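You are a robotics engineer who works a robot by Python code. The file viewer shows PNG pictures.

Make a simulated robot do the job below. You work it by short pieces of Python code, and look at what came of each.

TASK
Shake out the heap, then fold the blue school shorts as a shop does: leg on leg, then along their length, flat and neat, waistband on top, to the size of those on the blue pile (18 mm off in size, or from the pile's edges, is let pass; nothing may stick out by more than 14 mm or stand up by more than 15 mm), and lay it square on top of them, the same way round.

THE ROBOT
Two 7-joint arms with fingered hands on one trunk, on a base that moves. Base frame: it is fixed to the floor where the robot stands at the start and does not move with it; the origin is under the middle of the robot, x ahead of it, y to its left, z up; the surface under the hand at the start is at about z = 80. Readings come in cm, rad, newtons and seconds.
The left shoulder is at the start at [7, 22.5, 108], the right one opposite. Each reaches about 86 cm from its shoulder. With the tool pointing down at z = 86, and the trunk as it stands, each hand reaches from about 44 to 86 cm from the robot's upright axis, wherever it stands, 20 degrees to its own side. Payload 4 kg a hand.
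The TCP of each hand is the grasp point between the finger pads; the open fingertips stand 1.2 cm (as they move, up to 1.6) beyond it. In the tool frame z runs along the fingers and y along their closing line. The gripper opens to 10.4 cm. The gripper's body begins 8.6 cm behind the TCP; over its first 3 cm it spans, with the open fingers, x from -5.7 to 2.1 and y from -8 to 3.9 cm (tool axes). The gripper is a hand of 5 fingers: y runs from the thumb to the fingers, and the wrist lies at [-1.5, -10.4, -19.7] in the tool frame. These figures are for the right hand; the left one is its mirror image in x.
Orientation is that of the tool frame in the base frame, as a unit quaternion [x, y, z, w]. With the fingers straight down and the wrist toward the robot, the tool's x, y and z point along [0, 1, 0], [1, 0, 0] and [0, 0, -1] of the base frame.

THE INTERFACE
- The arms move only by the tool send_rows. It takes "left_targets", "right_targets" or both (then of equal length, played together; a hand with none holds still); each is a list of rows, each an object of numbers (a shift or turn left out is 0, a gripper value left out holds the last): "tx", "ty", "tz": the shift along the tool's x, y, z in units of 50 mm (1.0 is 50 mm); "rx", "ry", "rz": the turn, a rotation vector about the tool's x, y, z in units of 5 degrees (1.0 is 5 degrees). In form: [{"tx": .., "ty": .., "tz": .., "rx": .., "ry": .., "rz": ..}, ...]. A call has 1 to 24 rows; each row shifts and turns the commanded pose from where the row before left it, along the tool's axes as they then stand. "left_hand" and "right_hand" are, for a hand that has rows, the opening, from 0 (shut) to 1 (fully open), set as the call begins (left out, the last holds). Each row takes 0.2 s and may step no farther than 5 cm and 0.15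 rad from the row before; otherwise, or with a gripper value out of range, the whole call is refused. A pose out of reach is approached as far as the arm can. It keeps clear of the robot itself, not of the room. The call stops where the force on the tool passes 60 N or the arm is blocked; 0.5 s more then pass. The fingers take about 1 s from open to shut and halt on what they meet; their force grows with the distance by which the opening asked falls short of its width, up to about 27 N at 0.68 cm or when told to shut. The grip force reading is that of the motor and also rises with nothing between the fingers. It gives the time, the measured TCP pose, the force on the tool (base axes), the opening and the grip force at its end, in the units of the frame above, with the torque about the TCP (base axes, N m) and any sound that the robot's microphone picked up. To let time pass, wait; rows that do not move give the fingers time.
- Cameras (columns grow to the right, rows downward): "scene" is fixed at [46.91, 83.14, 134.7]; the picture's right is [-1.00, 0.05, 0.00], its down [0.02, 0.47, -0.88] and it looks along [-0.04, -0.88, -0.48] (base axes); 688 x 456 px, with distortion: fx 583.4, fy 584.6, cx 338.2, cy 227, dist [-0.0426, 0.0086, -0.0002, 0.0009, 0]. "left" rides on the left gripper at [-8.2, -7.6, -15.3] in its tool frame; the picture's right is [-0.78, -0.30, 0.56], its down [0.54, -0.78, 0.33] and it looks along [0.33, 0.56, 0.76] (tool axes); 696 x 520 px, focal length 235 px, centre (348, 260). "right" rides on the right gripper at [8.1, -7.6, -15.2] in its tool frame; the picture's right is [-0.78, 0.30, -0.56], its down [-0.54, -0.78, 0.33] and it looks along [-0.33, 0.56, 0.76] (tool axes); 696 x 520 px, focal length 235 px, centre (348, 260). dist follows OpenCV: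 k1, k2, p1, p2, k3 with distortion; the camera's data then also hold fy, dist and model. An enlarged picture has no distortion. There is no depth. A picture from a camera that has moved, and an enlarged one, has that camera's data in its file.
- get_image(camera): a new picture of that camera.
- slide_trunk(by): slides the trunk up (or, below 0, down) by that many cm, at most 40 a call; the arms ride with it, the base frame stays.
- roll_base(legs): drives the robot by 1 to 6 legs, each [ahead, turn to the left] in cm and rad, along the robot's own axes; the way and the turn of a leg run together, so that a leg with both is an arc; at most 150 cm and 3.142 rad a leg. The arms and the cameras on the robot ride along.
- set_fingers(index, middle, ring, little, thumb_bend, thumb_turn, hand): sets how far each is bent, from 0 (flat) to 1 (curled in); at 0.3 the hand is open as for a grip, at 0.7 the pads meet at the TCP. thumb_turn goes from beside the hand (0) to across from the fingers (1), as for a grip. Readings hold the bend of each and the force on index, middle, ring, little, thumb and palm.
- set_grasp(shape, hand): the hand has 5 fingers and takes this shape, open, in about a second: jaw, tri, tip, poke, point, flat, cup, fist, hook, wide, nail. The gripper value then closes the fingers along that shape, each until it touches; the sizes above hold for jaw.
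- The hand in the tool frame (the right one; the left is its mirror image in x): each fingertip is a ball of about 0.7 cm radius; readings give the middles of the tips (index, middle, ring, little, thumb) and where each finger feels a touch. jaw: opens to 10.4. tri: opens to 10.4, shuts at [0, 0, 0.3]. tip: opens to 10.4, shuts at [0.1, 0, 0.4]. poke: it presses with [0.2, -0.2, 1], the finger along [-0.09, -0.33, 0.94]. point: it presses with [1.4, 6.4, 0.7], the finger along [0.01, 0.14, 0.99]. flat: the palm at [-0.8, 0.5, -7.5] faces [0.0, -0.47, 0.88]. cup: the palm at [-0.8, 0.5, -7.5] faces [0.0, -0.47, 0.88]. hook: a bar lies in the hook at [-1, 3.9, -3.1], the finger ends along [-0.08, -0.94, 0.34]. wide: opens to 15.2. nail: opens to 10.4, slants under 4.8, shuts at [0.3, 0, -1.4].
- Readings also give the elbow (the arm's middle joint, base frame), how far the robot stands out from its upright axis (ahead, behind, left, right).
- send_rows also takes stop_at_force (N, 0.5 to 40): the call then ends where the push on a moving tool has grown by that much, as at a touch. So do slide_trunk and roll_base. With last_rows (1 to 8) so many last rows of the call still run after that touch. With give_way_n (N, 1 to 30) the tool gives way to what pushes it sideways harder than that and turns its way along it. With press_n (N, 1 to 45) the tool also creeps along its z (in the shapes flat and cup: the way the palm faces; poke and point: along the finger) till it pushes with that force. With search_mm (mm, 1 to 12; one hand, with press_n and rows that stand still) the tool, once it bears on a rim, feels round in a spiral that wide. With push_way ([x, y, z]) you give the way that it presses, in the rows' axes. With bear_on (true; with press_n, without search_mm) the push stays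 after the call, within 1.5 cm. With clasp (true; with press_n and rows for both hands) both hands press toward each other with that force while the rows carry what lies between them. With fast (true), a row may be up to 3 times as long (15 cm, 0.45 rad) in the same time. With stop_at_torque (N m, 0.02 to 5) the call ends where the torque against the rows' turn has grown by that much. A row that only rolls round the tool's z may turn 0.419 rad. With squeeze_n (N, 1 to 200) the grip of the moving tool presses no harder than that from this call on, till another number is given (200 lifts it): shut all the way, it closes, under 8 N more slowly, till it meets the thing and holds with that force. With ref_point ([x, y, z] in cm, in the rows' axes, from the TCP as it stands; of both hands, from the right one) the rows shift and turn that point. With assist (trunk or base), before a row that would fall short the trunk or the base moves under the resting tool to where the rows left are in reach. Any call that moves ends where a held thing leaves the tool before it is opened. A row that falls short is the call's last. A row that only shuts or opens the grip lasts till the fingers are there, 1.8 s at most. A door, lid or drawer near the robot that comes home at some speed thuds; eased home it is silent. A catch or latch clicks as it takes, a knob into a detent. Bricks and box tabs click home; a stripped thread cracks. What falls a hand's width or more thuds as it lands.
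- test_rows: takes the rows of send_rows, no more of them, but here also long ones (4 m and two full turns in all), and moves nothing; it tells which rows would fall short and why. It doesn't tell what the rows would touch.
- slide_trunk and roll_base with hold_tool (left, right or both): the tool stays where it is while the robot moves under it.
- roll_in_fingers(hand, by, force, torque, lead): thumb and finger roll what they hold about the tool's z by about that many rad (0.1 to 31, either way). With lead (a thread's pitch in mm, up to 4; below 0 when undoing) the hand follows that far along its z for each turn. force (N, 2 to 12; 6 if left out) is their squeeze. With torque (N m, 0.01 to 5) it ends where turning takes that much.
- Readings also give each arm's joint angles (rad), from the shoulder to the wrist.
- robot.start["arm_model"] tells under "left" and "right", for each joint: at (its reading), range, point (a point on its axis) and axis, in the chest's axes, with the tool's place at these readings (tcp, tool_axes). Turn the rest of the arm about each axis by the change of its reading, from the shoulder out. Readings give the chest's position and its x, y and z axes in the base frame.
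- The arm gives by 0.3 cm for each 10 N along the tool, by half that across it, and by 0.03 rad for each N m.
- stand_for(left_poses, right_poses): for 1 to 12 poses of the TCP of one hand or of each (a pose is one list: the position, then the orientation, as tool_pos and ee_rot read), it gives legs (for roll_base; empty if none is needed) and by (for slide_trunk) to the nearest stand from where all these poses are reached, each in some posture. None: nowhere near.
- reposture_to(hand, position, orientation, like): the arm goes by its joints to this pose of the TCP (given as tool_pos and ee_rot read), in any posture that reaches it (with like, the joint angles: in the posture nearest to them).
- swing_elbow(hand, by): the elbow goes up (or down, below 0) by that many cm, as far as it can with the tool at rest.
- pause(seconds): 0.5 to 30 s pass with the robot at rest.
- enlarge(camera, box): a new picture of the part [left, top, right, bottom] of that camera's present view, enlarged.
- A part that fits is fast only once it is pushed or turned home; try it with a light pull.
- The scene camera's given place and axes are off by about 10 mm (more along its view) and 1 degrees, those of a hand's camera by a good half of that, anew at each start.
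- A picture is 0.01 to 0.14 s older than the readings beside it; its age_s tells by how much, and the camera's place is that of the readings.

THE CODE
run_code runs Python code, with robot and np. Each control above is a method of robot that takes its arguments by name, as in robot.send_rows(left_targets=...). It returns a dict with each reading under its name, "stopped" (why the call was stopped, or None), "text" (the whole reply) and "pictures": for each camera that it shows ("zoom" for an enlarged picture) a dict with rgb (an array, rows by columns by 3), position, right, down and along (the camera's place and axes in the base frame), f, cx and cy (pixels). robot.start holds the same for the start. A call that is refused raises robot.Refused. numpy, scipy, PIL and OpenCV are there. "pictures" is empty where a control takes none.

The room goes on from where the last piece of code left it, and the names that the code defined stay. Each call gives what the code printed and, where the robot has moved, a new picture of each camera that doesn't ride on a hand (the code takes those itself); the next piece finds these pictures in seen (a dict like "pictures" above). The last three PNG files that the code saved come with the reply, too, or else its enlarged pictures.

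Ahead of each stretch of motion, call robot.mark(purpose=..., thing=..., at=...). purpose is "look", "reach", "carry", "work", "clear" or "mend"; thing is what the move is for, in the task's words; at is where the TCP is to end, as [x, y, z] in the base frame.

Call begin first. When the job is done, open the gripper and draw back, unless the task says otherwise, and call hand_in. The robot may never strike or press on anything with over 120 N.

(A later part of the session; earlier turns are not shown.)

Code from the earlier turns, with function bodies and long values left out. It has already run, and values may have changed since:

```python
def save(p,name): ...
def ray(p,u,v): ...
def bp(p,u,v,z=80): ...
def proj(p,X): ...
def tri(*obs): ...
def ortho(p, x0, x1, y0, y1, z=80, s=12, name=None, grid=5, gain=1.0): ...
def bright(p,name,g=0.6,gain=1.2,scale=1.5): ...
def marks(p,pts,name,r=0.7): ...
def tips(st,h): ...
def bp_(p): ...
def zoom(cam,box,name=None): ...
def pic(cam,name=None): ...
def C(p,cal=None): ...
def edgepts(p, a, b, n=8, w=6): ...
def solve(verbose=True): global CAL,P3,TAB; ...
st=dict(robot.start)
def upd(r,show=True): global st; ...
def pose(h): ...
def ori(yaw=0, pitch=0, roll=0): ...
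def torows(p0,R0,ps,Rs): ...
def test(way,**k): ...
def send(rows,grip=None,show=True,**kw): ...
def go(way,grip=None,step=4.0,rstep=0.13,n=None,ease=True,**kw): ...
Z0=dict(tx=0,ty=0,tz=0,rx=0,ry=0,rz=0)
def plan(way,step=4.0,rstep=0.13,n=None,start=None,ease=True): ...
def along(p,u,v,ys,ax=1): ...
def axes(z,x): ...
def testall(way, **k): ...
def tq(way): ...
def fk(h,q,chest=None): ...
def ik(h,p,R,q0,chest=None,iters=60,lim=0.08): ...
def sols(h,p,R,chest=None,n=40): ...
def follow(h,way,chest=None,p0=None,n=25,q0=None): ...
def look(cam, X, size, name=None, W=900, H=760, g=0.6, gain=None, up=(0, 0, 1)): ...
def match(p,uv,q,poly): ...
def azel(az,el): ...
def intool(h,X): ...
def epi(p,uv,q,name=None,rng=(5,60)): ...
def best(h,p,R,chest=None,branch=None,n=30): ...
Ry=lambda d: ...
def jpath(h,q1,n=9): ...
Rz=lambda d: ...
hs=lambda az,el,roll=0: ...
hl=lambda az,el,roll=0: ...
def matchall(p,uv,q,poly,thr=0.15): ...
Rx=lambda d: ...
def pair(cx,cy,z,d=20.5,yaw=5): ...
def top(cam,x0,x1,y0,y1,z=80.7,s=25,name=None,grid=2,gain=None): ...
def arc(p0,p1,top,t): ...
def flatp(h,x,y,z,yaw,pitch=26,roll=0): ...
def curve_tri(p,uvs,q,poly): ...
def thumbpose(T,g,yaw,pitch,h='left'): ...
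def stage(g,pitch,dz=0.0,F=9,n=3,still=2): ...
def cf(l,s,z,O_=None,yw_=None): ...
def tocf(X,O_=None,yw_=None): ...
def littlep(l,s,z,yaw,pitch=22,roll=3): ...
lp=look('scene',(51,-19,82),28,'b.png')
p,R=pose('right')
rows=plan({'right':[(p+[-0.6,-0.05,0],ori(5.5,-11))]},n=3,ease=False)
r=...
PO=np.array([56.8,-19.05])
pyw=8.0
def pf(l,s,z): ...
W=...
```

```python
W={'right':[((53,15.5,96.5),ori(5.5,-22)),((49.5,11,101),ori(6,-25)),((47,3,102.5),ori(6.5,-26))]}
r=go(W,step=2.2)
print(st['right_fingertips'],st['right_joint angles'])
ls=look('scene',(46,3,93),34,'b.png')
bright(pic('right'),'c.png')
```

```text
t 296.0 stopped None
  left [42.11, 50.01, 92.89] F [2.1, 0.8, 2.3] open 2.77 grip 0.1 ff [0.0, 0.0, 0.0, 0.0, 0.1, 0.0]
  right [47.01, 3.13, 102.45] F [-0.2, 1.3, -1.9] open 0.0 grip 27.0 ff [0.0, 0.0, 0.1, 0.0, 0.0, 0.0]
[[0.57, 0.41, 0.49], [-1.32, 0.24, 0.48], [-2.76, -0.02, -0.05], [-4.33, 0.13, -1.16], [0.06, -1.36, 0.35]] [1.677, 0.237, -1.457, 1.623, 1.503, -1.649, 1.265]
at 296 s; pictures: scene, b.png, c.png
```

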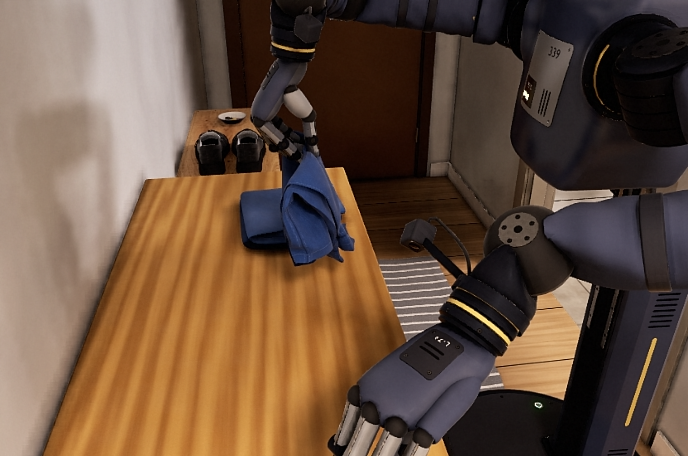

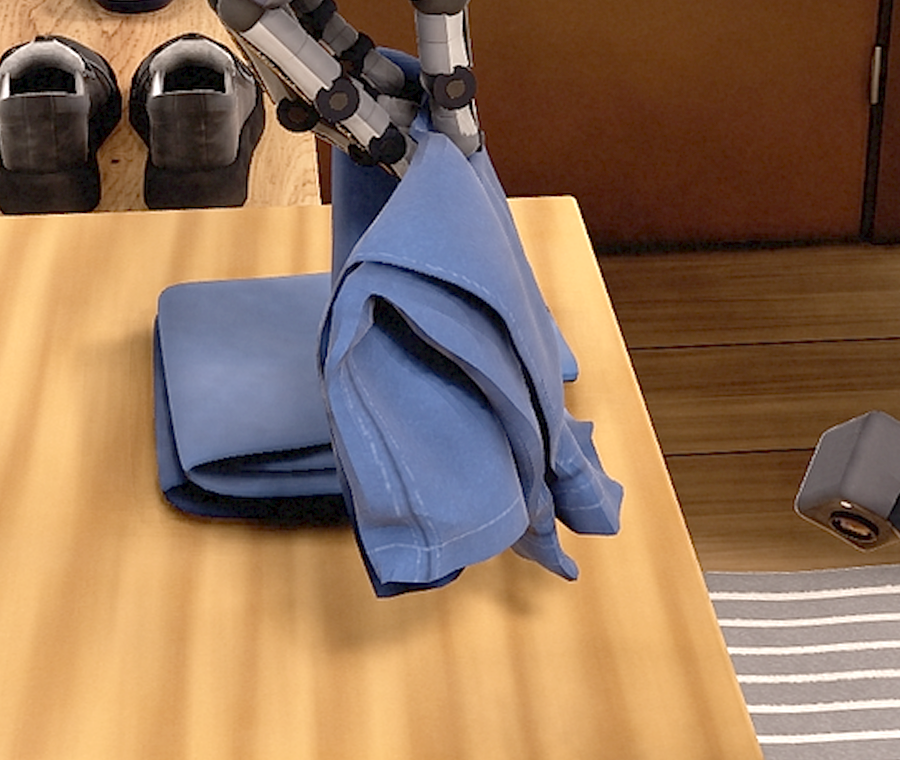

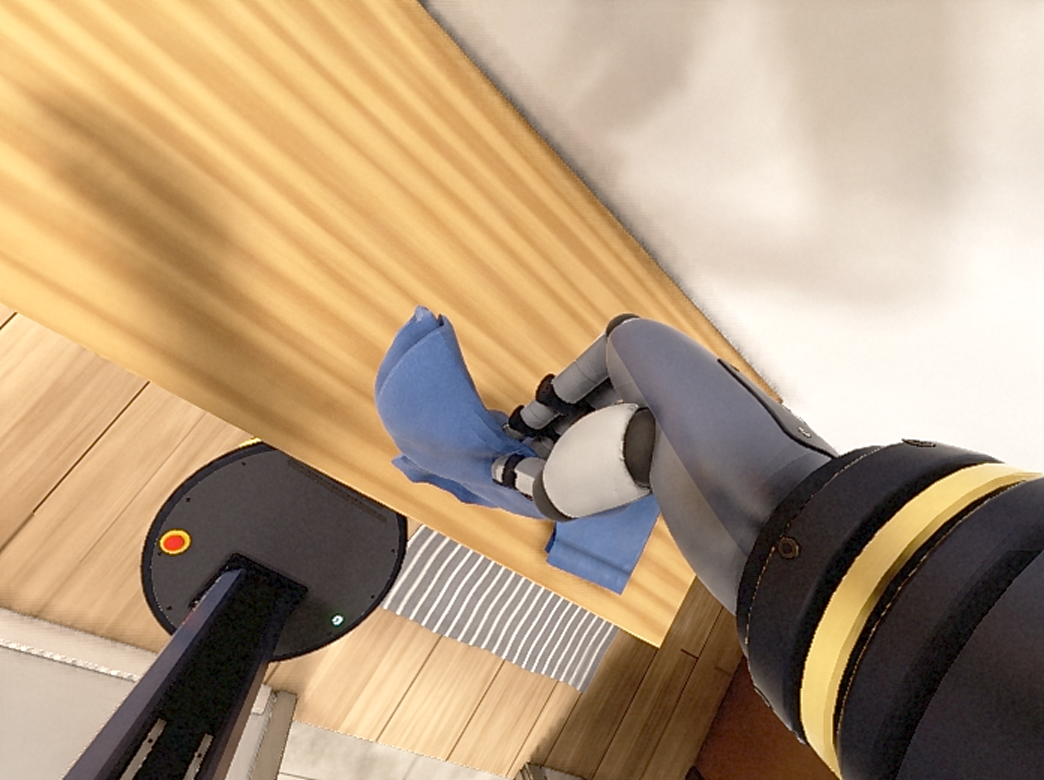

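```python
lq=look('right',(44,-23,82.5),22,'c.png',up=(1,0,0))
lp2=look('scene',(55,-19,82),24,'b.png')
p0=pose('right')[0]
for nm,uv in dict(hemcorner=(380,596),bandinner=(576,578),bandouter=(620,533),foldL=(350,268)).items():
    print(nm,[(z,bp(ls,*uv,z).round(1).tolist(),round(float(np.linalg.norm(bp(ls,*uv,z)-p0)),1)) for z in (84,86,88,90,92,96,98)])
```

```text
hemcorner [(84, [48.7, 4.0, 84.0], 18.6), (86, [48.7, 7.1, 86.0], 17.0), (88, [48.6, 10.3, 88.0], 16.2), (90, [48.5, 13.4, 90.0], 16.2), (92, [48.4, 16.5, 92.0], 17.1), (96, [48.3, 22.8, 96.0], 20.8), (98, [48.2, 26.0, 98.0], 23.3)]
bandinner [(84, [41.0, 2.7, 84.0], 19.4), (86, [41.2, 5.9, 86.0], 17.7), (88, [41.5, 9.1, 88.0], 16.6), (90, [41.7, 12.3, 90.0], 16.3), (92, [41.9, 15.5, 92.0], 17.0), (96, [42.4, 21.9, 96.0], 20.3), (98, [42.6, 25.1, 98.0], 22.8)]
bandouter [(84, [39.0, -0.7, 84.0], 20.5), (86, [39.3, 2.6, 86.0], 18.2), (88, [39.6, 5.9, 88.0], 16.5), (90, [39.9, 9.3, 90.0], 15.6), (92, [40.2, 12.6, 92.0], 15.6), (96, [40.9, 19.3, 96.0], 18.4), (98, [41.2, 22.6, 98.0], 20.8)]
foldL [(84, [50.8, -26.9, 84.0], 35.5), (86, [50.7, -22.6, 86.0], 30.7), (88, [50.5, -18.2, 88.0], 26.0), (90, [50.3, -13.8, 90.0], 21.3), (92, [50.2, -9.4, 92.0], 16.6), (96, [49.8, -0.6, 96.0], 8.0), (98, [49.7, 3.7, 98.0], 5.2)]
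at 299 s; pictures: c.png, b.png
```

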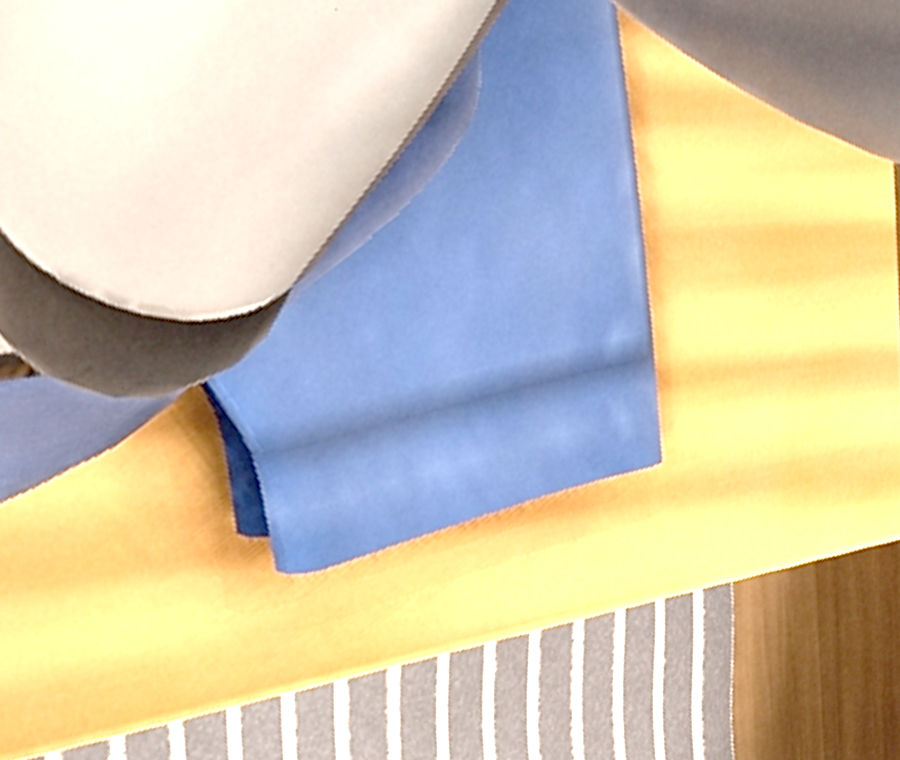

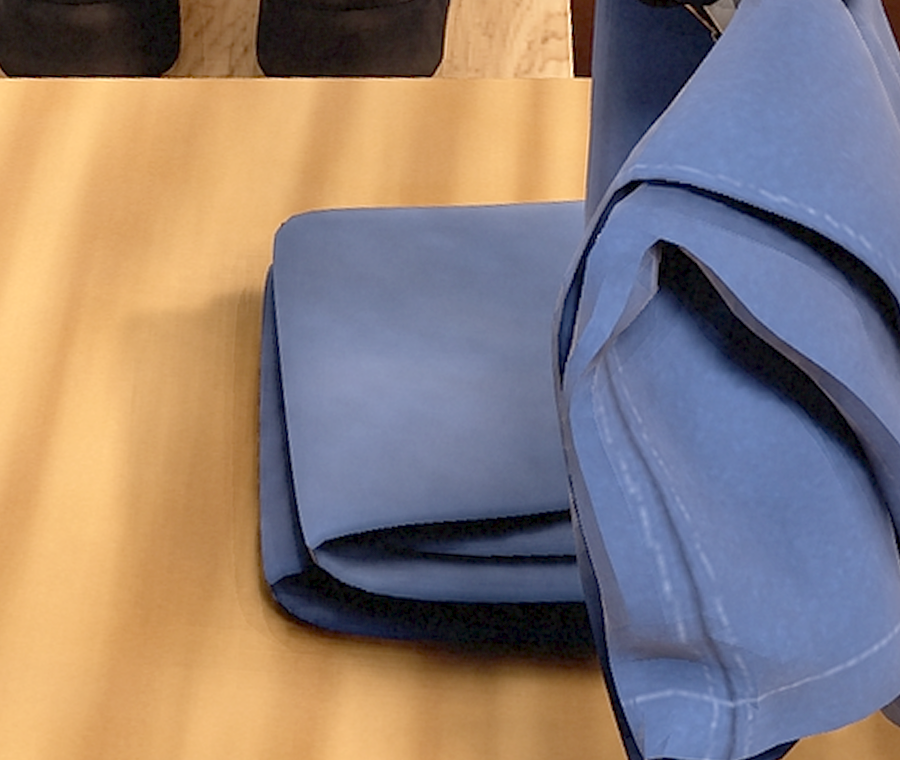

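```python
PL={}
PL['bandL']=tri((lp,815,395),(lq,278,571)); PL['lowbandL']=tri((lp,788,440),(lq,238,535))
for k,v in PL.items(): print(k,v[0].round(2),v[1])
for uv in [(620,30),(632,150)]:
    print('right edge',match(lq,uv,lp2,[(300,212),(400,208),(500,205),(580,203),(700,198)]))
print('band seam L',tri((lp,722,404),(lq,254,452)))
for z in (82.5,83,83.5): print(z,'bandR',bp(lq,660,463,z).round(2),'edge',bp(lq,620,30,z).round(2),'far right',bp(lp2,285,220,z).round(2),'far left',bp(lp2,310,548,z).round(2),'lower far left',bp(lp2,265,580,z-1.7).round(2),'lower far right',bp(lp2,268,270,z-1.7).round(2))
```

```text
bandL [ 39.74 -17.85  82.32] [0.0, 0.0]
lowbandL [ 40.47 -17.89  80.72] [0.04, 0.04]
right edge (array([ 53. , -28.7,  82.8]), np.float64(0.0), array([548., 204.]))
right edge (array([ 49.9 , -29.11,  82.85]), np.float64(0.0), array([657., 200.]))
band seam L (array([ 42.55, -17.19,  82.29]), [0.05, 0.05])
82.5 bandR [ 41.58 -30.64  82.5 ] edge [ 53.05 -29.02  82.5 ] far right [ 60.43 -27.64  82.5 ] far left [57.6  -8.71 82.5 ] lower far left [ 58.9 -10.   80.8] lower far right [ 60.98 -27.85  80.8 ]
83 bandR [ 41.64 -30.08  83.  ] edge [ 52.95 -28.49  83.  ] far right [ 60.3  -26.57  83.  ] far left [57.49 -7.82 83.  ] lower far left [58.78 -9.13 81.3 ] lower far right [ 60.84 -26.81  81.3 ]
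83.5 bandR [ 41.69 -29.53  83.5 ] edge [ 52.86 -27.95  83.5 ] far right [ 60.16 -25.5   83.5 ] far left [57.39 -6.94 83.5 ] lower far left [58.67 -8.26 81.8 ] lower far right [ 60.71 -25.77  81.8 ]
at 299 s; pictures: none, as the robot has not moved
```

```python
PO=np.array([56.56,-18.84]); pyw=8.8
W={'right':[((42,-11,102.8),ori(8,-26)),(pf(-18,0.3,101),ori(8.8,-26)),(pf(-15.5,0,97),ori(8.8,-29)),(pf(-11.5,0,93),ori(8.8,-33)),(pf(-7.5,0,89.5),ori(8.8,-37))]}
robot.mark(purpose='carry',thing='folded blue school shorts',at=[float(v) for v in pf(0,0,84.6)])
r=test(W,step=2.3)
if 'every row' in r['text']:
    r=go(W,step=2.3)
    print(st['right_fingertips'],st['right_joint angles'])
    ls=look('scene',(48,-17,85),32,'b.png')
    lr=look('right',(46,-19,84),34,'c.png',up=(1,0,0))
```

```text
20 every row is in reach
right fingertips at the last pose, as now bent (base frame): [[49.0, -19.5, 88.9], [49.3, -21.4, 88.9], [49.5, -22.7, 89.5], [50.6, -24.2, 90.4], [47.8, -20.2, 90.1]]
t 303.5 stopped None
  left [42.1, 49.99, 92.9] F [0.9, -0.7, 0.9] open 2.77 grip 0.0 ff [0.1, 0.0, 0.0, 0.2, 0.0, 0.1]
  right [49.12, -20.0, 89.43] F [-1.6, -1.7, 0.1] open 0.0 grip 27.2 ff [0.0, 0.0, 0.0, 0.0, 0.0, 0.0]
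[[0.57, 0.41, 0.49], [-1.32, 0.24, 0.48], [-2.76, -0.02, -0.05], [-4.33, 0.13, -1.16], [0.06, -1.36, 0.35]] [1.419, 0.764, -1.531, 1.662, 1.454, -1.513, 0.744]
at 304 s; pictures: scene, b.png, c.png
```

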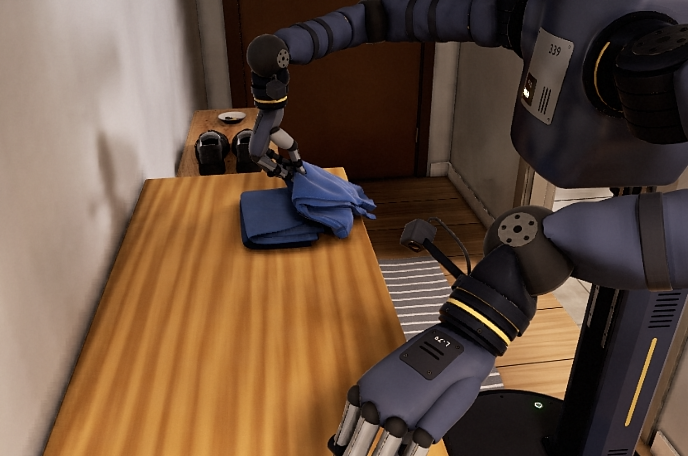

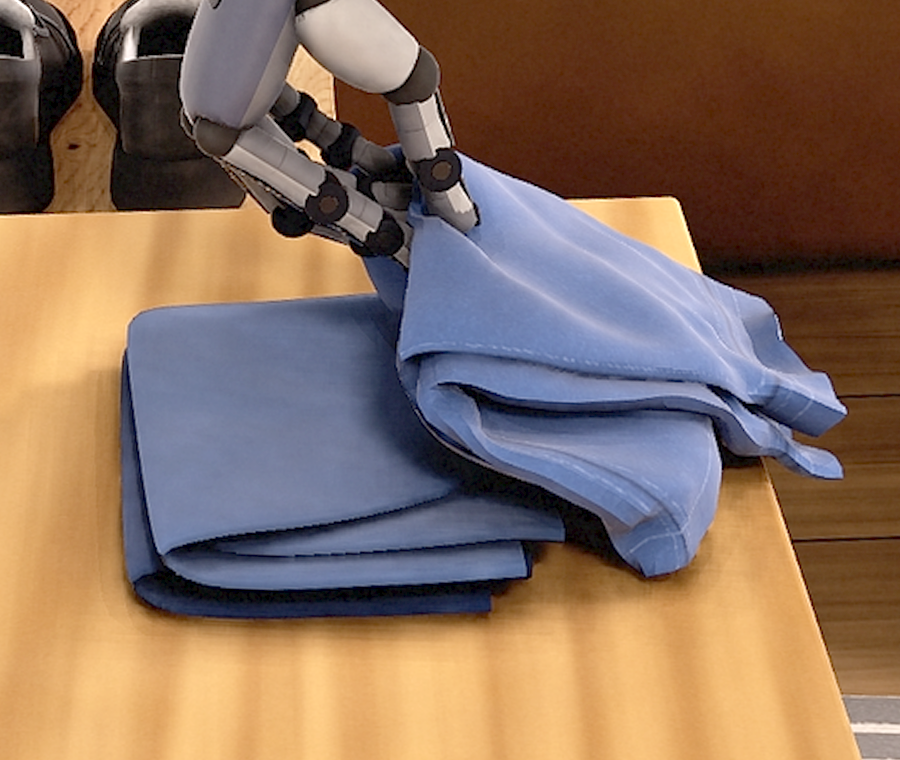

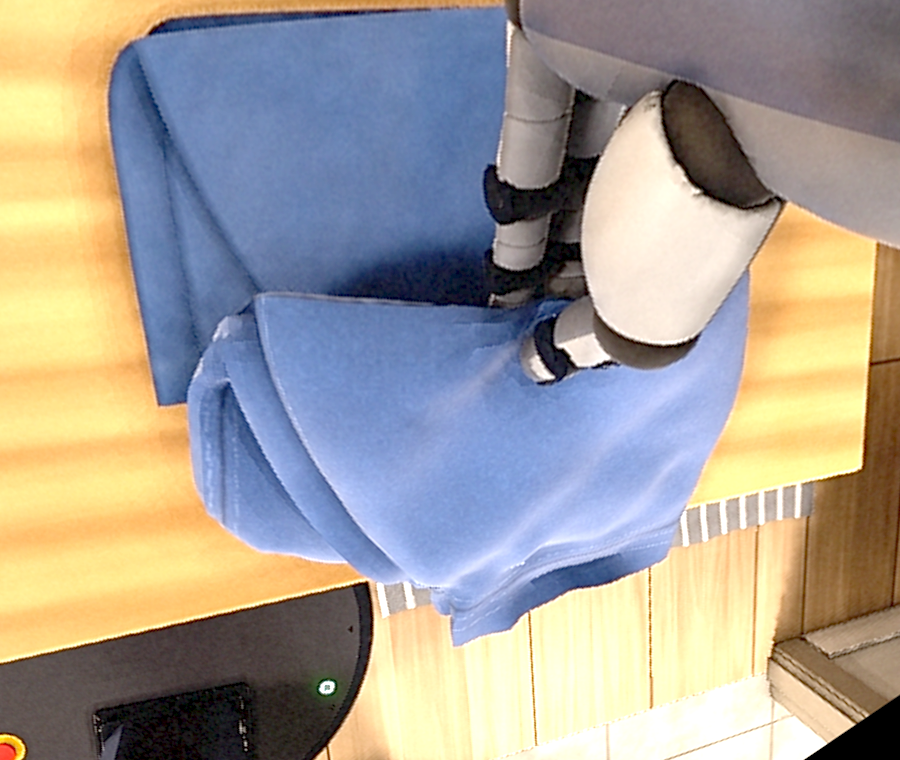

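```python
W={'right':[(pf(-5.2,0,87.6),ori(8.8,-39)),(pf(-3,0,86.3),ori(8.8,-41))]}
r=test(W,step=1.3)
if 'every row' in r['text']:
    r=go(W,step=1.3)
    print(st['right_fingertips'],st['right_joint angles'])
    ls=look('scene',(49,-17,84),30,'b.png')
    lr=look('right',(48,-19,84),32,'c.png',up=(1,0,0))
    top('right',32,64,-35,-3,z=84,s=26,name='d.png',grid=2)
```

```text
6 every row is in reach
right fingertips at the last pose, as now bent (base frame): [[53.5, -18.8, 85.7], [53.7, -20.7, 85.8], [54.0, -22.1, 86.4], [55.1, -23.5, 87.2], [52.3, -19.5, 87.1]]
t 305.1 stopped None
  left [42.09, 50.0, 92.9] F [1.7, -0.3, 1.4] open 2.77 grip 0.0 ff [0.0, 0.0, 0.0, 0.0, 0.1, 0.1]
  right [53.55, -19.37, 86.32] F [-1.7, -1.8, -0.8] open 0.0 grip 26.7 ff [0.0, 0.0, 0.0, 0.0, 0.0, 0.0]
[[0.57, 0.41, 0.49], [-1.32, 0.24, 0.48], [-2.76, -0.02, -0.05], [-4.33, 0.13, -1.16], [0.06, -1.36, 0.35]] [1.377, 0.604, -1.539, 1.347, 1.468, -1.515, 0.592]
at 305 s; pictures: scene, b.png, c.png, d.png
```

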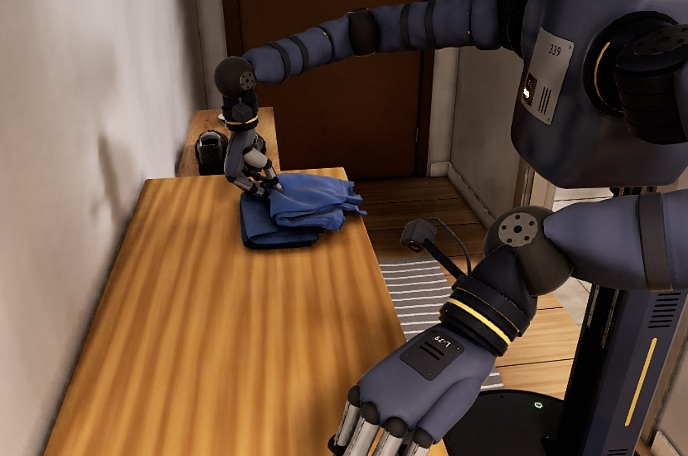

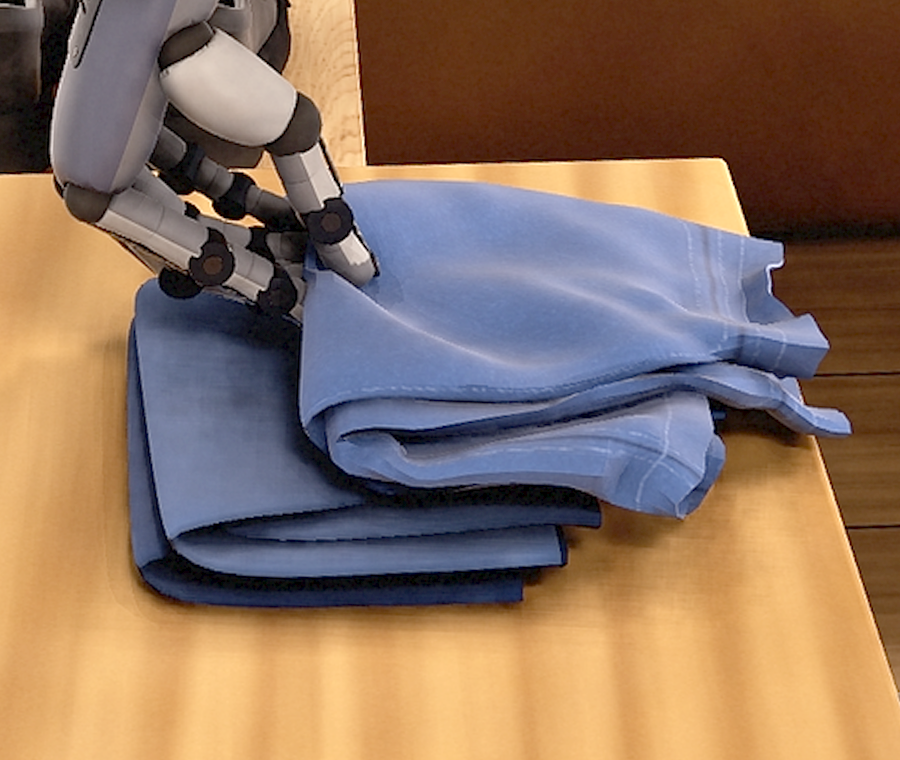

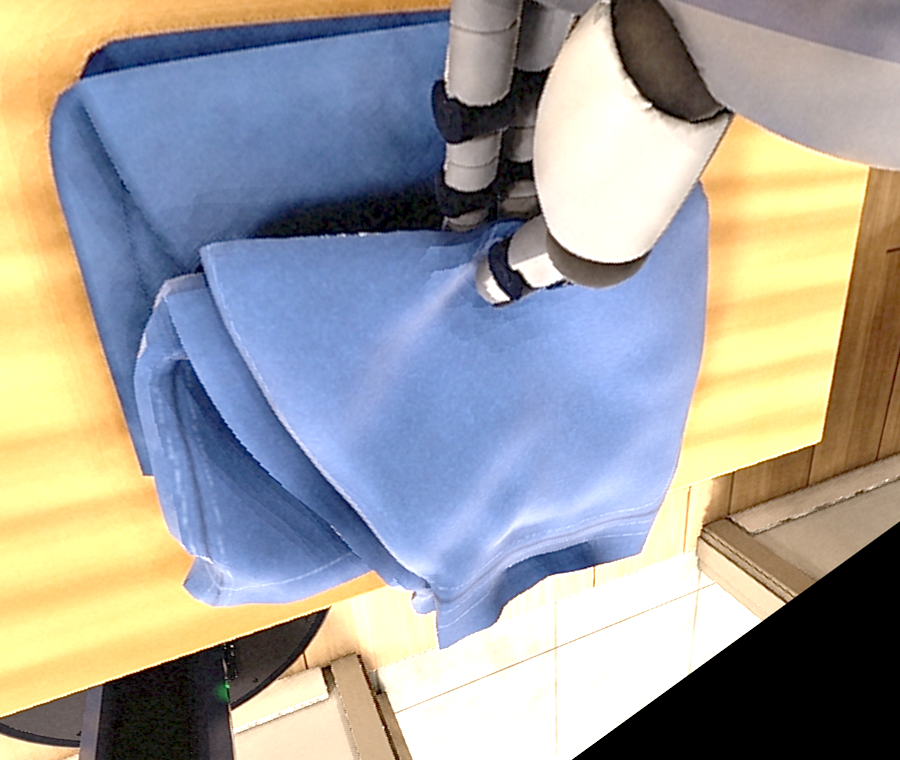

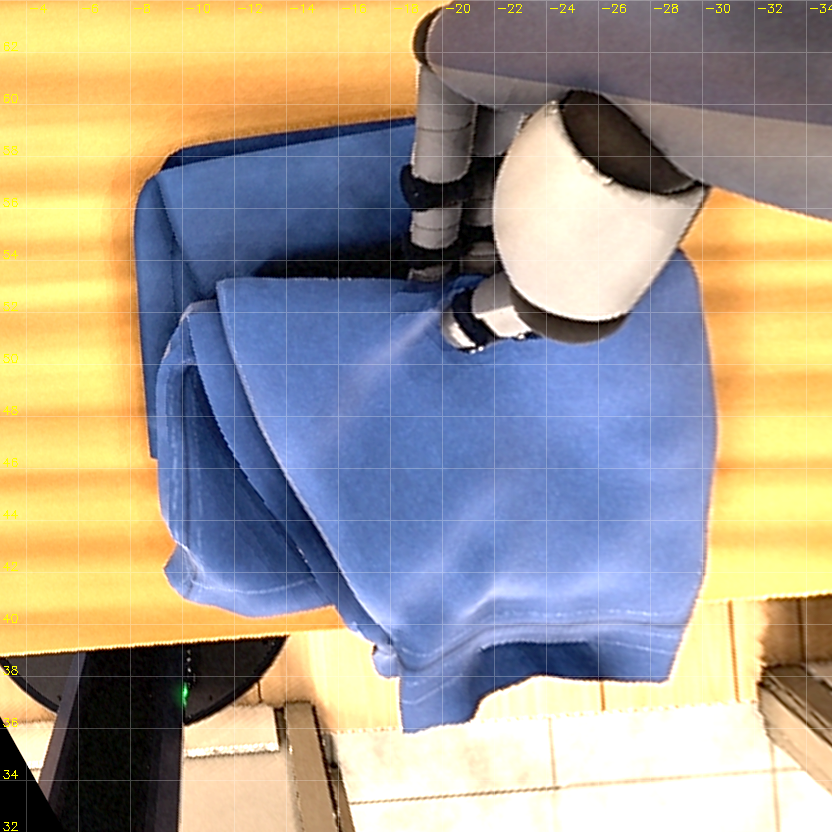

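```python
PF=np.array([60.45,-27.65])
def topf(X): return tocf(X,PF,8.8)
for n,o in dict(band_outerL=((ls,828,348),(lr,440,647)),bandR=((ls,782,243),(lr,640,552)),foldL_top=((ls,305,425),(lr,203,250)),hem_top=((ls,680,515),(lr,186,585))).items():
    X,e=tri(*o); print(n,X.round(2),e,topf(X))
edge_r=[(700,185),(708,230),(703,340),(685,430),(660,510),(640,552)]
for uv in [(350,183),(430,181),(520,190),(600,207),(690,223)]:
    X,e,_=match(ls,uv,lr,edge_r); print('right edge',uv,X.round(2),round(e,2),topf(X))
left_r=[(165,285),(140,345),(140,400),(158,490),(175,540),(190,565)]
for uv in [(345,470),(420,485),(500,483),(590,497)]:
    X,e,_=match(ls,uv,lr,left_r); print('left edge',uv,X.round(2),round(e,2),topf(X))
print('inner band corner',[topf(bp(ls,850,428,z)) for z in (82,83,84)])
print('pile hem corners',topf([45.3,-8.5,82]),topf([44,-10.5,82]),'fold left',topf([57.41,-8.14,82.75]),'TCP',topf(pose('right')[0]))
```

```text
band_outerL [ 36.41 -18.37  84.58] [0.1, 0.1] [-22.34  12.85  84.58]
bandR [ 37.19 -29.27  83.48] [0.12, 0.12] [-23.24   1.95  83.48]
foldL_top [ 53.39 -11.37  85.19] [0.08, 0.08] [-4.49 17.17 85.19]
hem_top [41.58 -9.33 83.24] [0.05, 0.05] [-15.85  20.99  83.24]
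right edge (350, 183) [ 52.81 -27.37  86.64] 0.01 [-7.5   1.44 86.64]
right edge (430, 181) [ 49.96 -27.83  86.56] 0.01 [-10.39   1.42  86.56]
right edge (520, 190) [ 46.73 -28.4   85.99] 0.01 [-13.67   1.36  85.99]
right edge (600, 207) [ 43.82 -29.16  85.01] 0.0 [-16.67   1.05  85.01]
right edge (690, 223) [ 40.52 -29.22  84.38] 0.01 [-19.93   1.49  84.38]
left edge (345, 470) [ 52.15 -10.23  84.19] 0.0 [-5.54 18.48 84.19]
left edge (420, 485) [49.76 -9.25 84.21] 0.0 [-7.75 19.82 84.21]
left edge (500, 483) [47.25 -9.14 84.38] 0.01 [-10.21  20.31  84.38]
left edge (590, 497) [44.45 -9.24 83.85] 0.0 [-13.    20.64  83.85]
inner band corner [array([-23.1 ,  13.65,  82.  ]), array([-22.59,  15.53,  83.  ]), array([-22.09,  17.4 ,  84.  ])]
pile hem corners [-12.04  21.24  82.  ] [-13.63  19.46  82.  ] fold left [-0.02 19.75 82.75] TCP [-5.55  9.24 86.32]
at 305 s; pictures: none, as the robot has not moved
```

```python
def pp(l,s,z): return cf(l,s,z,PF,8.8)
robot.mark(purpose='carry',thing='folded blue school shorts',at=[float(v) for v in pp(-1.2,8.6,84.8)])
W={'right':[(pp(-3.6,8.8,85.2),ori(9.5,-43)),(pp(-1.3,8.6,84.8),ori(10,-45))]}
r=test(W,step=1.1)
if 'every row' in r['text']:
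    r=go(W,step=1.1)
    print([topf(t) for t in tips(st,'right')],st['right_joint angles'])
    ls=look('scene',(50,-17,84),30,'b.png')
    lr=look('right',(50,-19,84),32,'c.png',up=(1,0,0))
    top('right',34,66,-35,-3,z=84,s=26,name='d.png',grid=2)
```

```text
6 every row is in reach
right fingertips at the last pose, as now bent (base frame): [[57.7, -18.8, 84.2], [58.0, -20.7, 84.3], [58.3, -22.0, 84.8], [59.5, -23.5, 85.6], [56.7, -19.5, 85.6]]
t 306.7 stopped None
  left [42.1, 50.0, 92.91] F [1.4, -0.4, 0.9] open 2.77 grip 0.0 ff [0.1, 0.0, 0.1, 0.1, 0.0, 0.0]
  right [57.82, -19.33, 84.81] F [-3.6, -1.6, -1.8] open 0.0 grip 27.0 ff [0.0, 0.0, 0.0, 0.1, 0.1, 0.0]
[array([-1.39,  9.2 , 84.18]), array([-1.48,  7.31, 84.29]), array([-1.26,  5.86, 84.84]), array([-0.34,  4.31, 85.51]), array([-2.51,  8.73, 85.65])] [1.375, 0.414, -1.557, 0.951, 1.52, -1.546, 0.368]
at 307 s; pictures: scene, b.png, c.png, d.png
```

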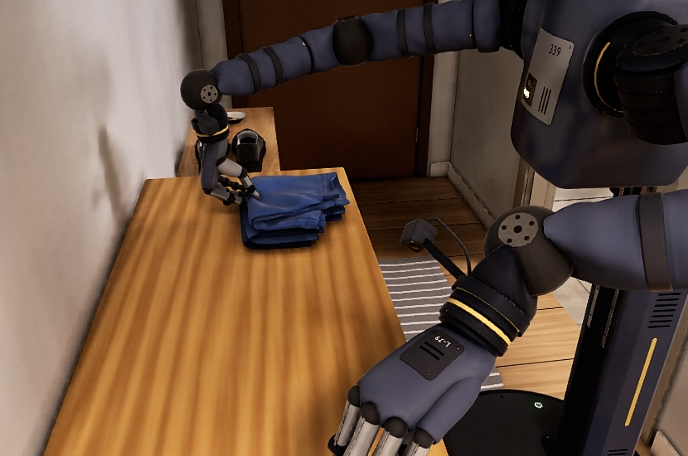

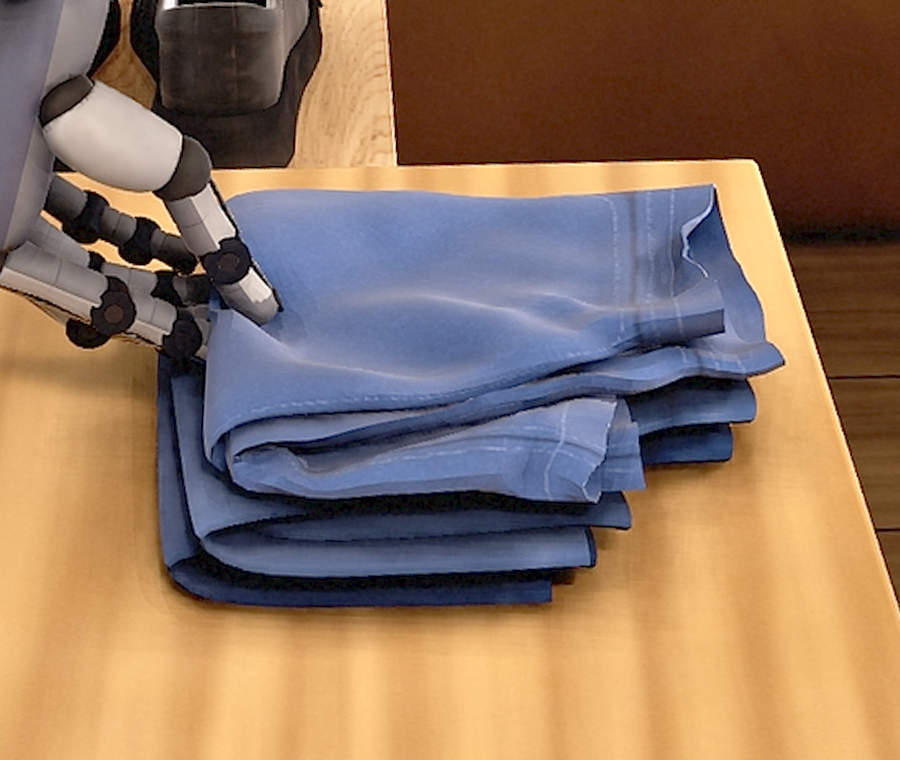

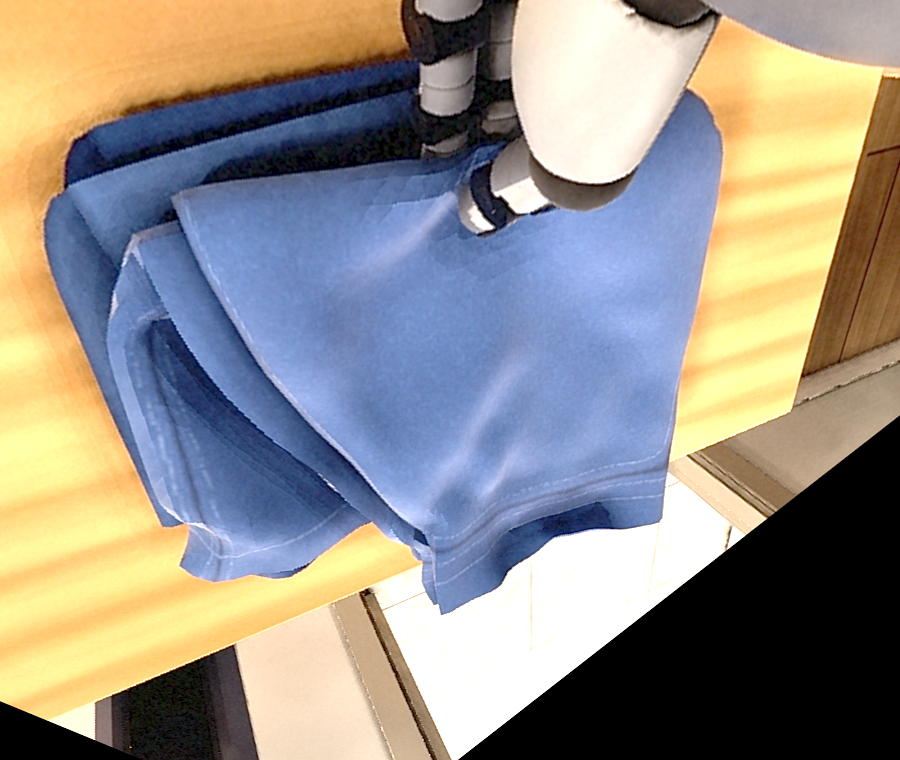

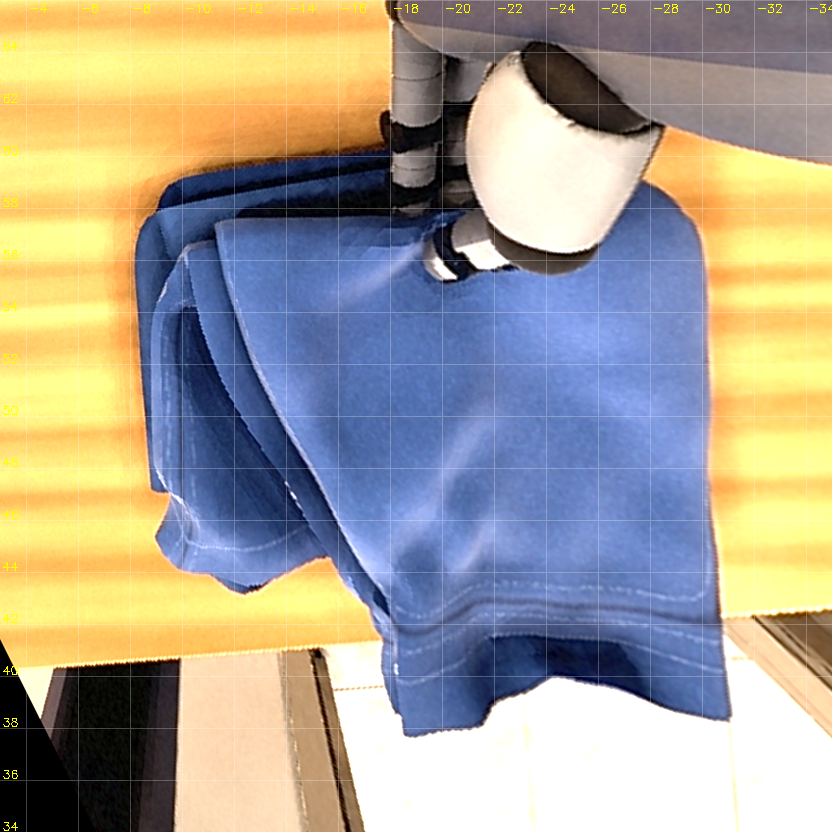

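```python
for n,o in dict(band_outerL=((ls,724,330),(lr,442,613)),band_innerL=((ls,785,362),(lr,432,603)),bandR=((ls,715,186),(lr,661,521)),foldL_top=((ls,213,462),(lr,173,200)),hem_top=((ls,597,502),(lr,181,563))).items():
    X,e=tri(*o); print(n,X.round(2),e,topf(X))
edge_r=[(690,90),(715,120),(722,165),(710,260),(690,340),(670,450),(662,520)]
for uv in [(240,194),(300,189),(400,191),(500,198),(600,195)]:
    X,e,_=match(ls,uv,lr,edge_r); print('right edge',uv,X.round(2),round(e,2),topf(X))
left_r=[(133,238),(110,310),(108,355),(130,430),(150,490),(175,518)]
for uv in [(235,478),(290,497),(400,495),(490,490)]:
    X,e,_=match(ls,uv,lr,left_r); print('left edge',uv,X.round(2),round(e,2),topf(X))
print('bottom hem corner',[topf(bp(ls,642,489,z)) for z in (82.5,83,83.5)])
print('fold',[topf(bp(lr,u,v,85.0)) for u,v in [(250,178),(350,165),(420,160),(690,90)]])
print('pile fold',[topf(bp(lr,u,v,82.6)) for u,v in [(70,188),(200,143),(400,95)]])
```

```text
band_outerL [ 40.82 -17.54  85.96] [0.23, 0.23] [-17.85  13.    85.96]
band_innerL [ 38.86 -18.08  84.23] [0.09, 0.09] [-19.88  12.76  84.23]
bandR [ 40.82 -28.92  85.99] [0.04, 0.04] [-19.6    1.75  85.99]
foldL_top [ 57.32 -11.27  83.84] [0.05, 0.05] [-0.58 16.66 83.84]
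hem_top [45.18 -9.01 83.8 ] [0.05, 0.05] [-12.24  20.76  83.8 ]
right edge (240, 194) [ 57.88 -27.22  86.2 ] 0.01 [-2.47  0.81 86.2 ]
right edge (300, 189) [ 55.76 -27.82  86.17] 0.0 [-4.66  0.54 86.17]
right edge (400, 191) [ 52.18 -28.28  85.95] 0.0 [-8.27  0.64 85.95]
right edge (500, 198) [ 48.58 -28.84  85.47] 0.01 [-11.91   0.64  85.47]
right edge (600, 195) [ 44.96 -28.76  85.68] 0.0 [-15.48   1.27  85.68]
left edge (235, 478) [ 56.51 -10.14  83.89] 0.05 [-1.21 17.9  83.89]
left edge (290, 497) [54.76 -9.25 83.7 ] 0.0 [-2.81 19.05 83.7 ]
left edge (400, 495) [51.28 -8.78 84.09] 0.0 [-6.17 20.05 84.09]
left edge (490, 490) [48.49 -8.95 84.23] 0.0 [-8.96 20.31 84.23]
bottom hem corner [array([-14.26,  17.68,  82.5 ]), array([-14.09,  18.58,  83.  ]), array([-13.92,  19.49,  83.5 ])]
fold [array([-0.3 , 14.78, 85.  ]), array([-0.63, 12.24, 85.  ]), array([-0.99, 10.3 , 85.  ]), array([-1.16,  0.95, 85.  ])]
pile fold [array([-0.02, 18.88, 82.6 ]), array([ 0.28, 15.49, 82.6 ]), array([ 0.25,  9.68, 82.6 ])]
at 307 s; pictures: none, as the robot has not moved
```

```python
r=go({'right':[(pp(-0.5,8.55,84.6),ori(10,-45))]},n=3)
robot.mark(purpose='clear',thing='folded blue school shorts',at=[float(v) for v in pp(2.5,8.5,88)])
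rows=plan({'right':[(pp(0.0,8.55,85.0),ori(10,-45)),(pp(1.2,8.55,85.5),ori(10,-44)),(pp(2.6,8.5,87.0),ori(10,-40))]},n=6,ease=False)
rows['right']=[Z0]+rows['right']
print(robot.test_rows(right_targets=rows['right'])['text'][:200])
r=send(rows,grip={'right':0.24})
print([topf(t) for t in tips(st,'right')],st['right_joint angles'])
ls=look('scene',(51,-17,84),30,'b.png')
lr=look('right',(51,-19,84),32,'c.png',up=(1,0,0))
```

```text
t 307.8 stopped None
  left [42.09, 49.99, 92.91] F [1.2, -0.6, 0.7] open 2.77 grip 0.0 ff [0.0, 0.0, 0.1, 0.0, 0.0, 0.0]
  right [58.68, -19.3, 84.63] F [-3.4, -0.1, -0.5] open 0.0 grip 27.1 ff [0.0, 0.0, 0.0, 0.1, 0.0, 0.1]
every row is in reach
right fingertips at the last pose, as now bent (base frame): [[61.6, -18.3, 86.4], [61.9, -20.1, 86.4], [62.2, -21.5, 87.0], [63.4, -22.9, 87.9], [60.5, -18.9, 87.7]]
t 310.3 stopped None
  left [42.09, 49.99, 92.91] F [1.7, 0.0, 1.7] open 2.77 grip 0.1 ff [0.0, 0.1, 0.1, 0.0, 0.0, 0.0]
  right [61.73, -18.86, 87.05] F [-0.2, 0.1, -2.8] open 2.74 grip 0.0 ff [0.1, 0.1, 0.0, 0.0, 0.1, 0.0]
[array([ 3.81,  9.09, 85.39]), array([ 3.88,  7.36, 85.46]), array([ 4.19,  5.76, 85.74]), array([ 5.26,  4.35, 86.56]), array([ 0.81,  8.43, 88.19])] [1.417, 0.351, -1.529, 0.829, 1.485, -1.513, 0.297]
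at 310 s; pictures: scene, b.png, c.png
```

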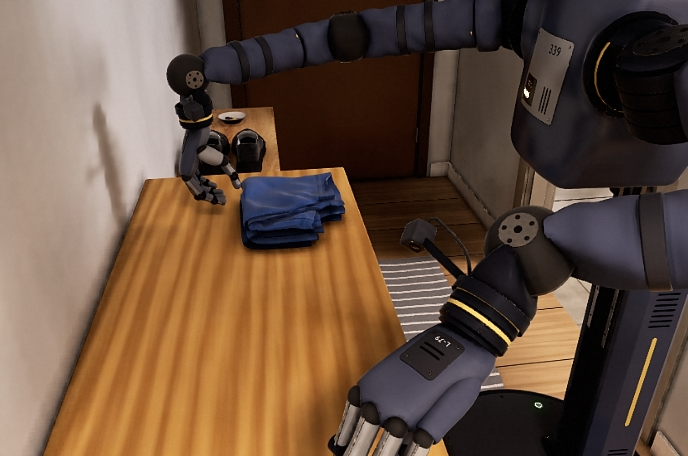

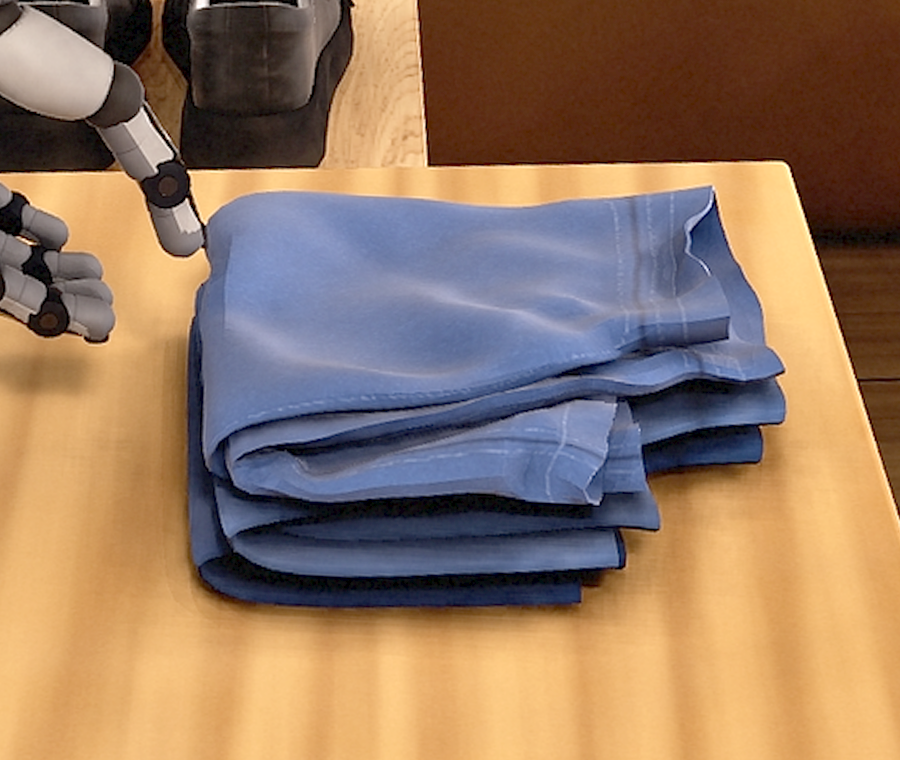

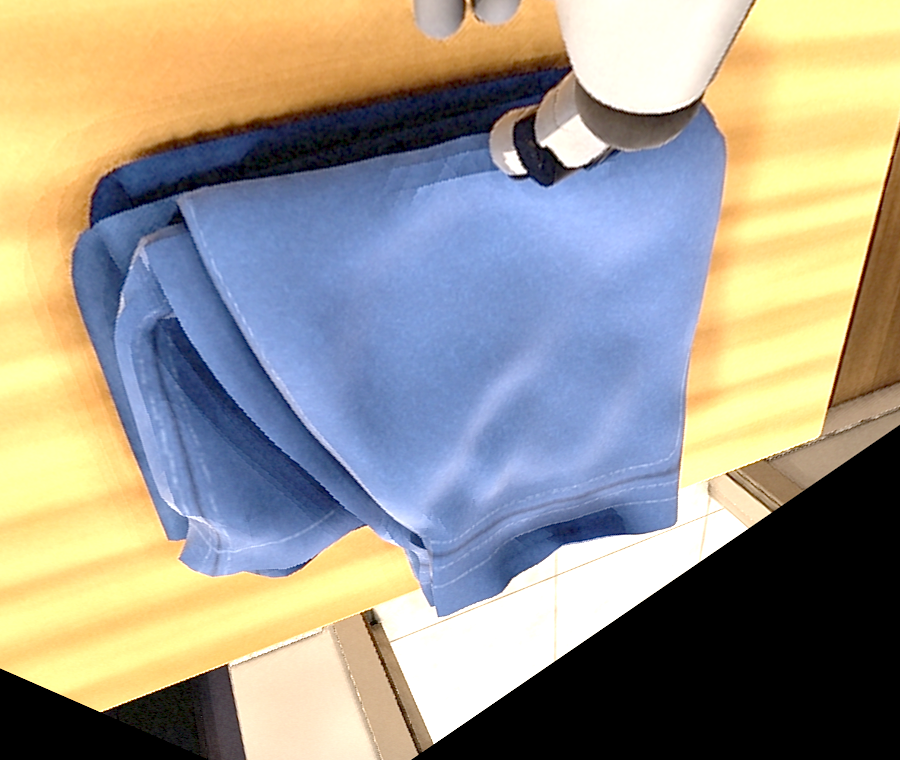

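```python
def fl(l,s,z,yaw=92,pitch=26,roll=0):
    c=pp(l,s,z); return flatp('right',c[0],c[1],c[2],yaw,pitch,roll)
robot.mark(purpose='work',thing='folded blue school shorts on the pile',at=[float(v) for v in fl(-3.7,4,83.8)[0]])
W={'right':[((60.5,-20,91.5),ori(22,-26)),((58,-23,92),ori(55,-3)),fl(-4,3,95.6,88,20)]}
r=test(W)
follow('right',W['right']+[fl(-3.7,4,83.8),fl(-4,13.5,83.8),fl(-11,14,83.8),fl(-15.3,6,83.2)])
```

```text
15 every row is in reach
right fingertips at the last pose, as now bent (base frame): [[54.4, -26.0, 90.1], [56.1, -26.1, 90.1], [57.8, -26.3, 90.5], [59.2, -26.6, 91.7], [54.8, -29.9, 88.8]]
   right [ 60.5 -20.   91.5] q [ 1.46  0.61 -1.49  1.29  1.42 -1.38  0.31] elbow [ 35.07 -39.71 114.19] wrist [ 60.37 -21.67 113.81] err 0.0
   right [ 58. -23.  92.] q [ 1.3   0.94 -1.33  1.58  1.63 -1.04 -0.4 ] elbow [ 27.45 -47.96 111.94] wrist [ 53.84 -31.56 112.24] err 0.0
   right [ 54.94 -28.1   89.84] q [ 1.04  0.96 -1.09  1.2   2.28 -1.35 -1.51] elbow [ 25.15 -48.46 107.62] wrist [ 55.86 -44.71 104.8 ] err 0.0
   right [ 55.26 -26.52  77.78] q [ 0.91  0.71 -1.09  0.76  2.33 -1.45 -1.89] elbow [ 28.35 -42.56 101.8 ] wrist [ 57.39 -44.49  90.93] err 0.0
   right [ 53.51 -17.18  77.78] q [ 0.85  0.72 -1.12  1.1   2.29 -1.19 -1.71] elbow [ 27.12 -42.85 100.57] wrist [ 55.64 -35.15  90.92] err 0.0
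   right [ 46.52 -17.75  77.78] q [ 0.71  0.91 -1.11  1.43  2.31 -1.05 -1.68] elbow [ 21.84 -47.48 101.35] wrist [ 48.65 -35.73  90.93] err 0.0
   right [ 43.49 -26.32  77.18] q [ 0.62  1.06 -1.06  1.39  2.41 -1.18 -1.85] elbow [ 18.1  -50.45 103.37] wrist [ 45.62 -44.29  90.33] err 0.0
at 310 s; pictures: scene
```

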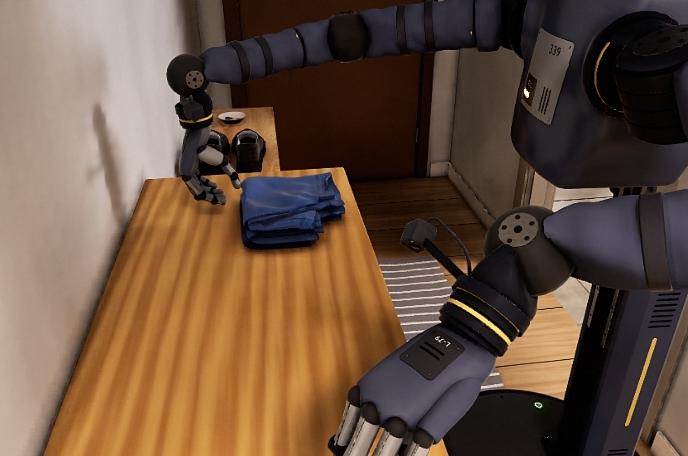

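```python
r=go(W)
r=upd(robot.set_grasp(shape='flat',hand='right'))
ls0=look('scene',(51,-18,84),30,'a.png')
lr0=look('right',(51,-18,84),30,'c.png')
W={'right':[fl(-3.9,3.8,88,92,25),fl(-3.7,3.8,84.8,92,26)]}
r=test(W,step=2.5)
if 'every row' in r['text']:
    r=go(W,step=2.5)
    r=send({'right':[Z0]*9},press_n=18)
    print([topf(t) for t in tips(st,'right')],st['right_joint angles'])
    ls=look('scene',(51,-18,84),30,'b.png')
```

```text
t 313.7 stopped None
  left [42.11, 49.98, 92.91] F [2.6, -0.6, 3.2] open 2.77 grip 0.1 ff [0.0, 0.0, 0.0, 0.1, 0.0, 0.0]
  right [54.84, -28.03, 89.81] F [-0.9, -1.5, 3.0] open 2.74 grip 0.1 ff [0.0, 0.0, 0.0, 0.0, 0.1, 0.0]
t 314.6 stopped None
  left [42.1, 50.0, 92.9] F [2.8, -0.6, 2.8] open 2.77 grip 0.1 ff [0.1, 0.1, 0.0, 0.1, 0.0, 0.1]
  right [54.86, -28.0, 89.83] F [-0.6, -2.2, 2.4] open 9.6 grip 0.0 ff [0.1, 0.0, 0.0, 0.0, 0.0, 0.0]
6 every row is in reach
right fingertips at the last pose, as now bent (base frame): [[53.9, -19.5, 84.6], [56.1, -18.2, 84.7], [58.3, -19.1, 84.8], [60.5, -21.6, 84.5], [50.6, -24.1, 85.3]]
t 316.2 stopped None
  left [42.1, 49.99, 92.91] F [2.7, -0.2, 2.4] open 2.77 grip 0.0 ff [0.1, 0.0, 0.0, 0.0, 0.0, 0.0]
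  right [55.24, -26.73, 78.71] F [-0.4, -2.0, 4.3] open 0.0 grip 0.0 ff [0.0, 0.0, 0.0, 0.0, 0.0, 0.0]
t 318.5 stopped None
  left [41.96, 50.07, 92.91] F [2.2, 0.2, 3.4] open 2.77 grip 0.1 ff [0.1, 0.0, 0.0, 0.0, 0.1, 0.1]
  right [55.32, -26.64, 77.75] F [-0.8, -2.9, 17.3] open 9.6 grip 0.1 ff [0.0, 0.0, 0.0, 0.0, 0.0, 0.0]
[array([-5.24,  9.23, 84.45]), array([-2.82, 10.02, 84.34]), array([-0.73,  9.02, 84.46]), array([ 1.  ,  6.02, 83.96]), array([-8.7 ,  5.08, 84.64])] [0.925, 0.686, -1.108, 0.702, 2.361, -1.485, -1.923]
at 319 s; pictures: scene, a.png, c.png, b.png
```

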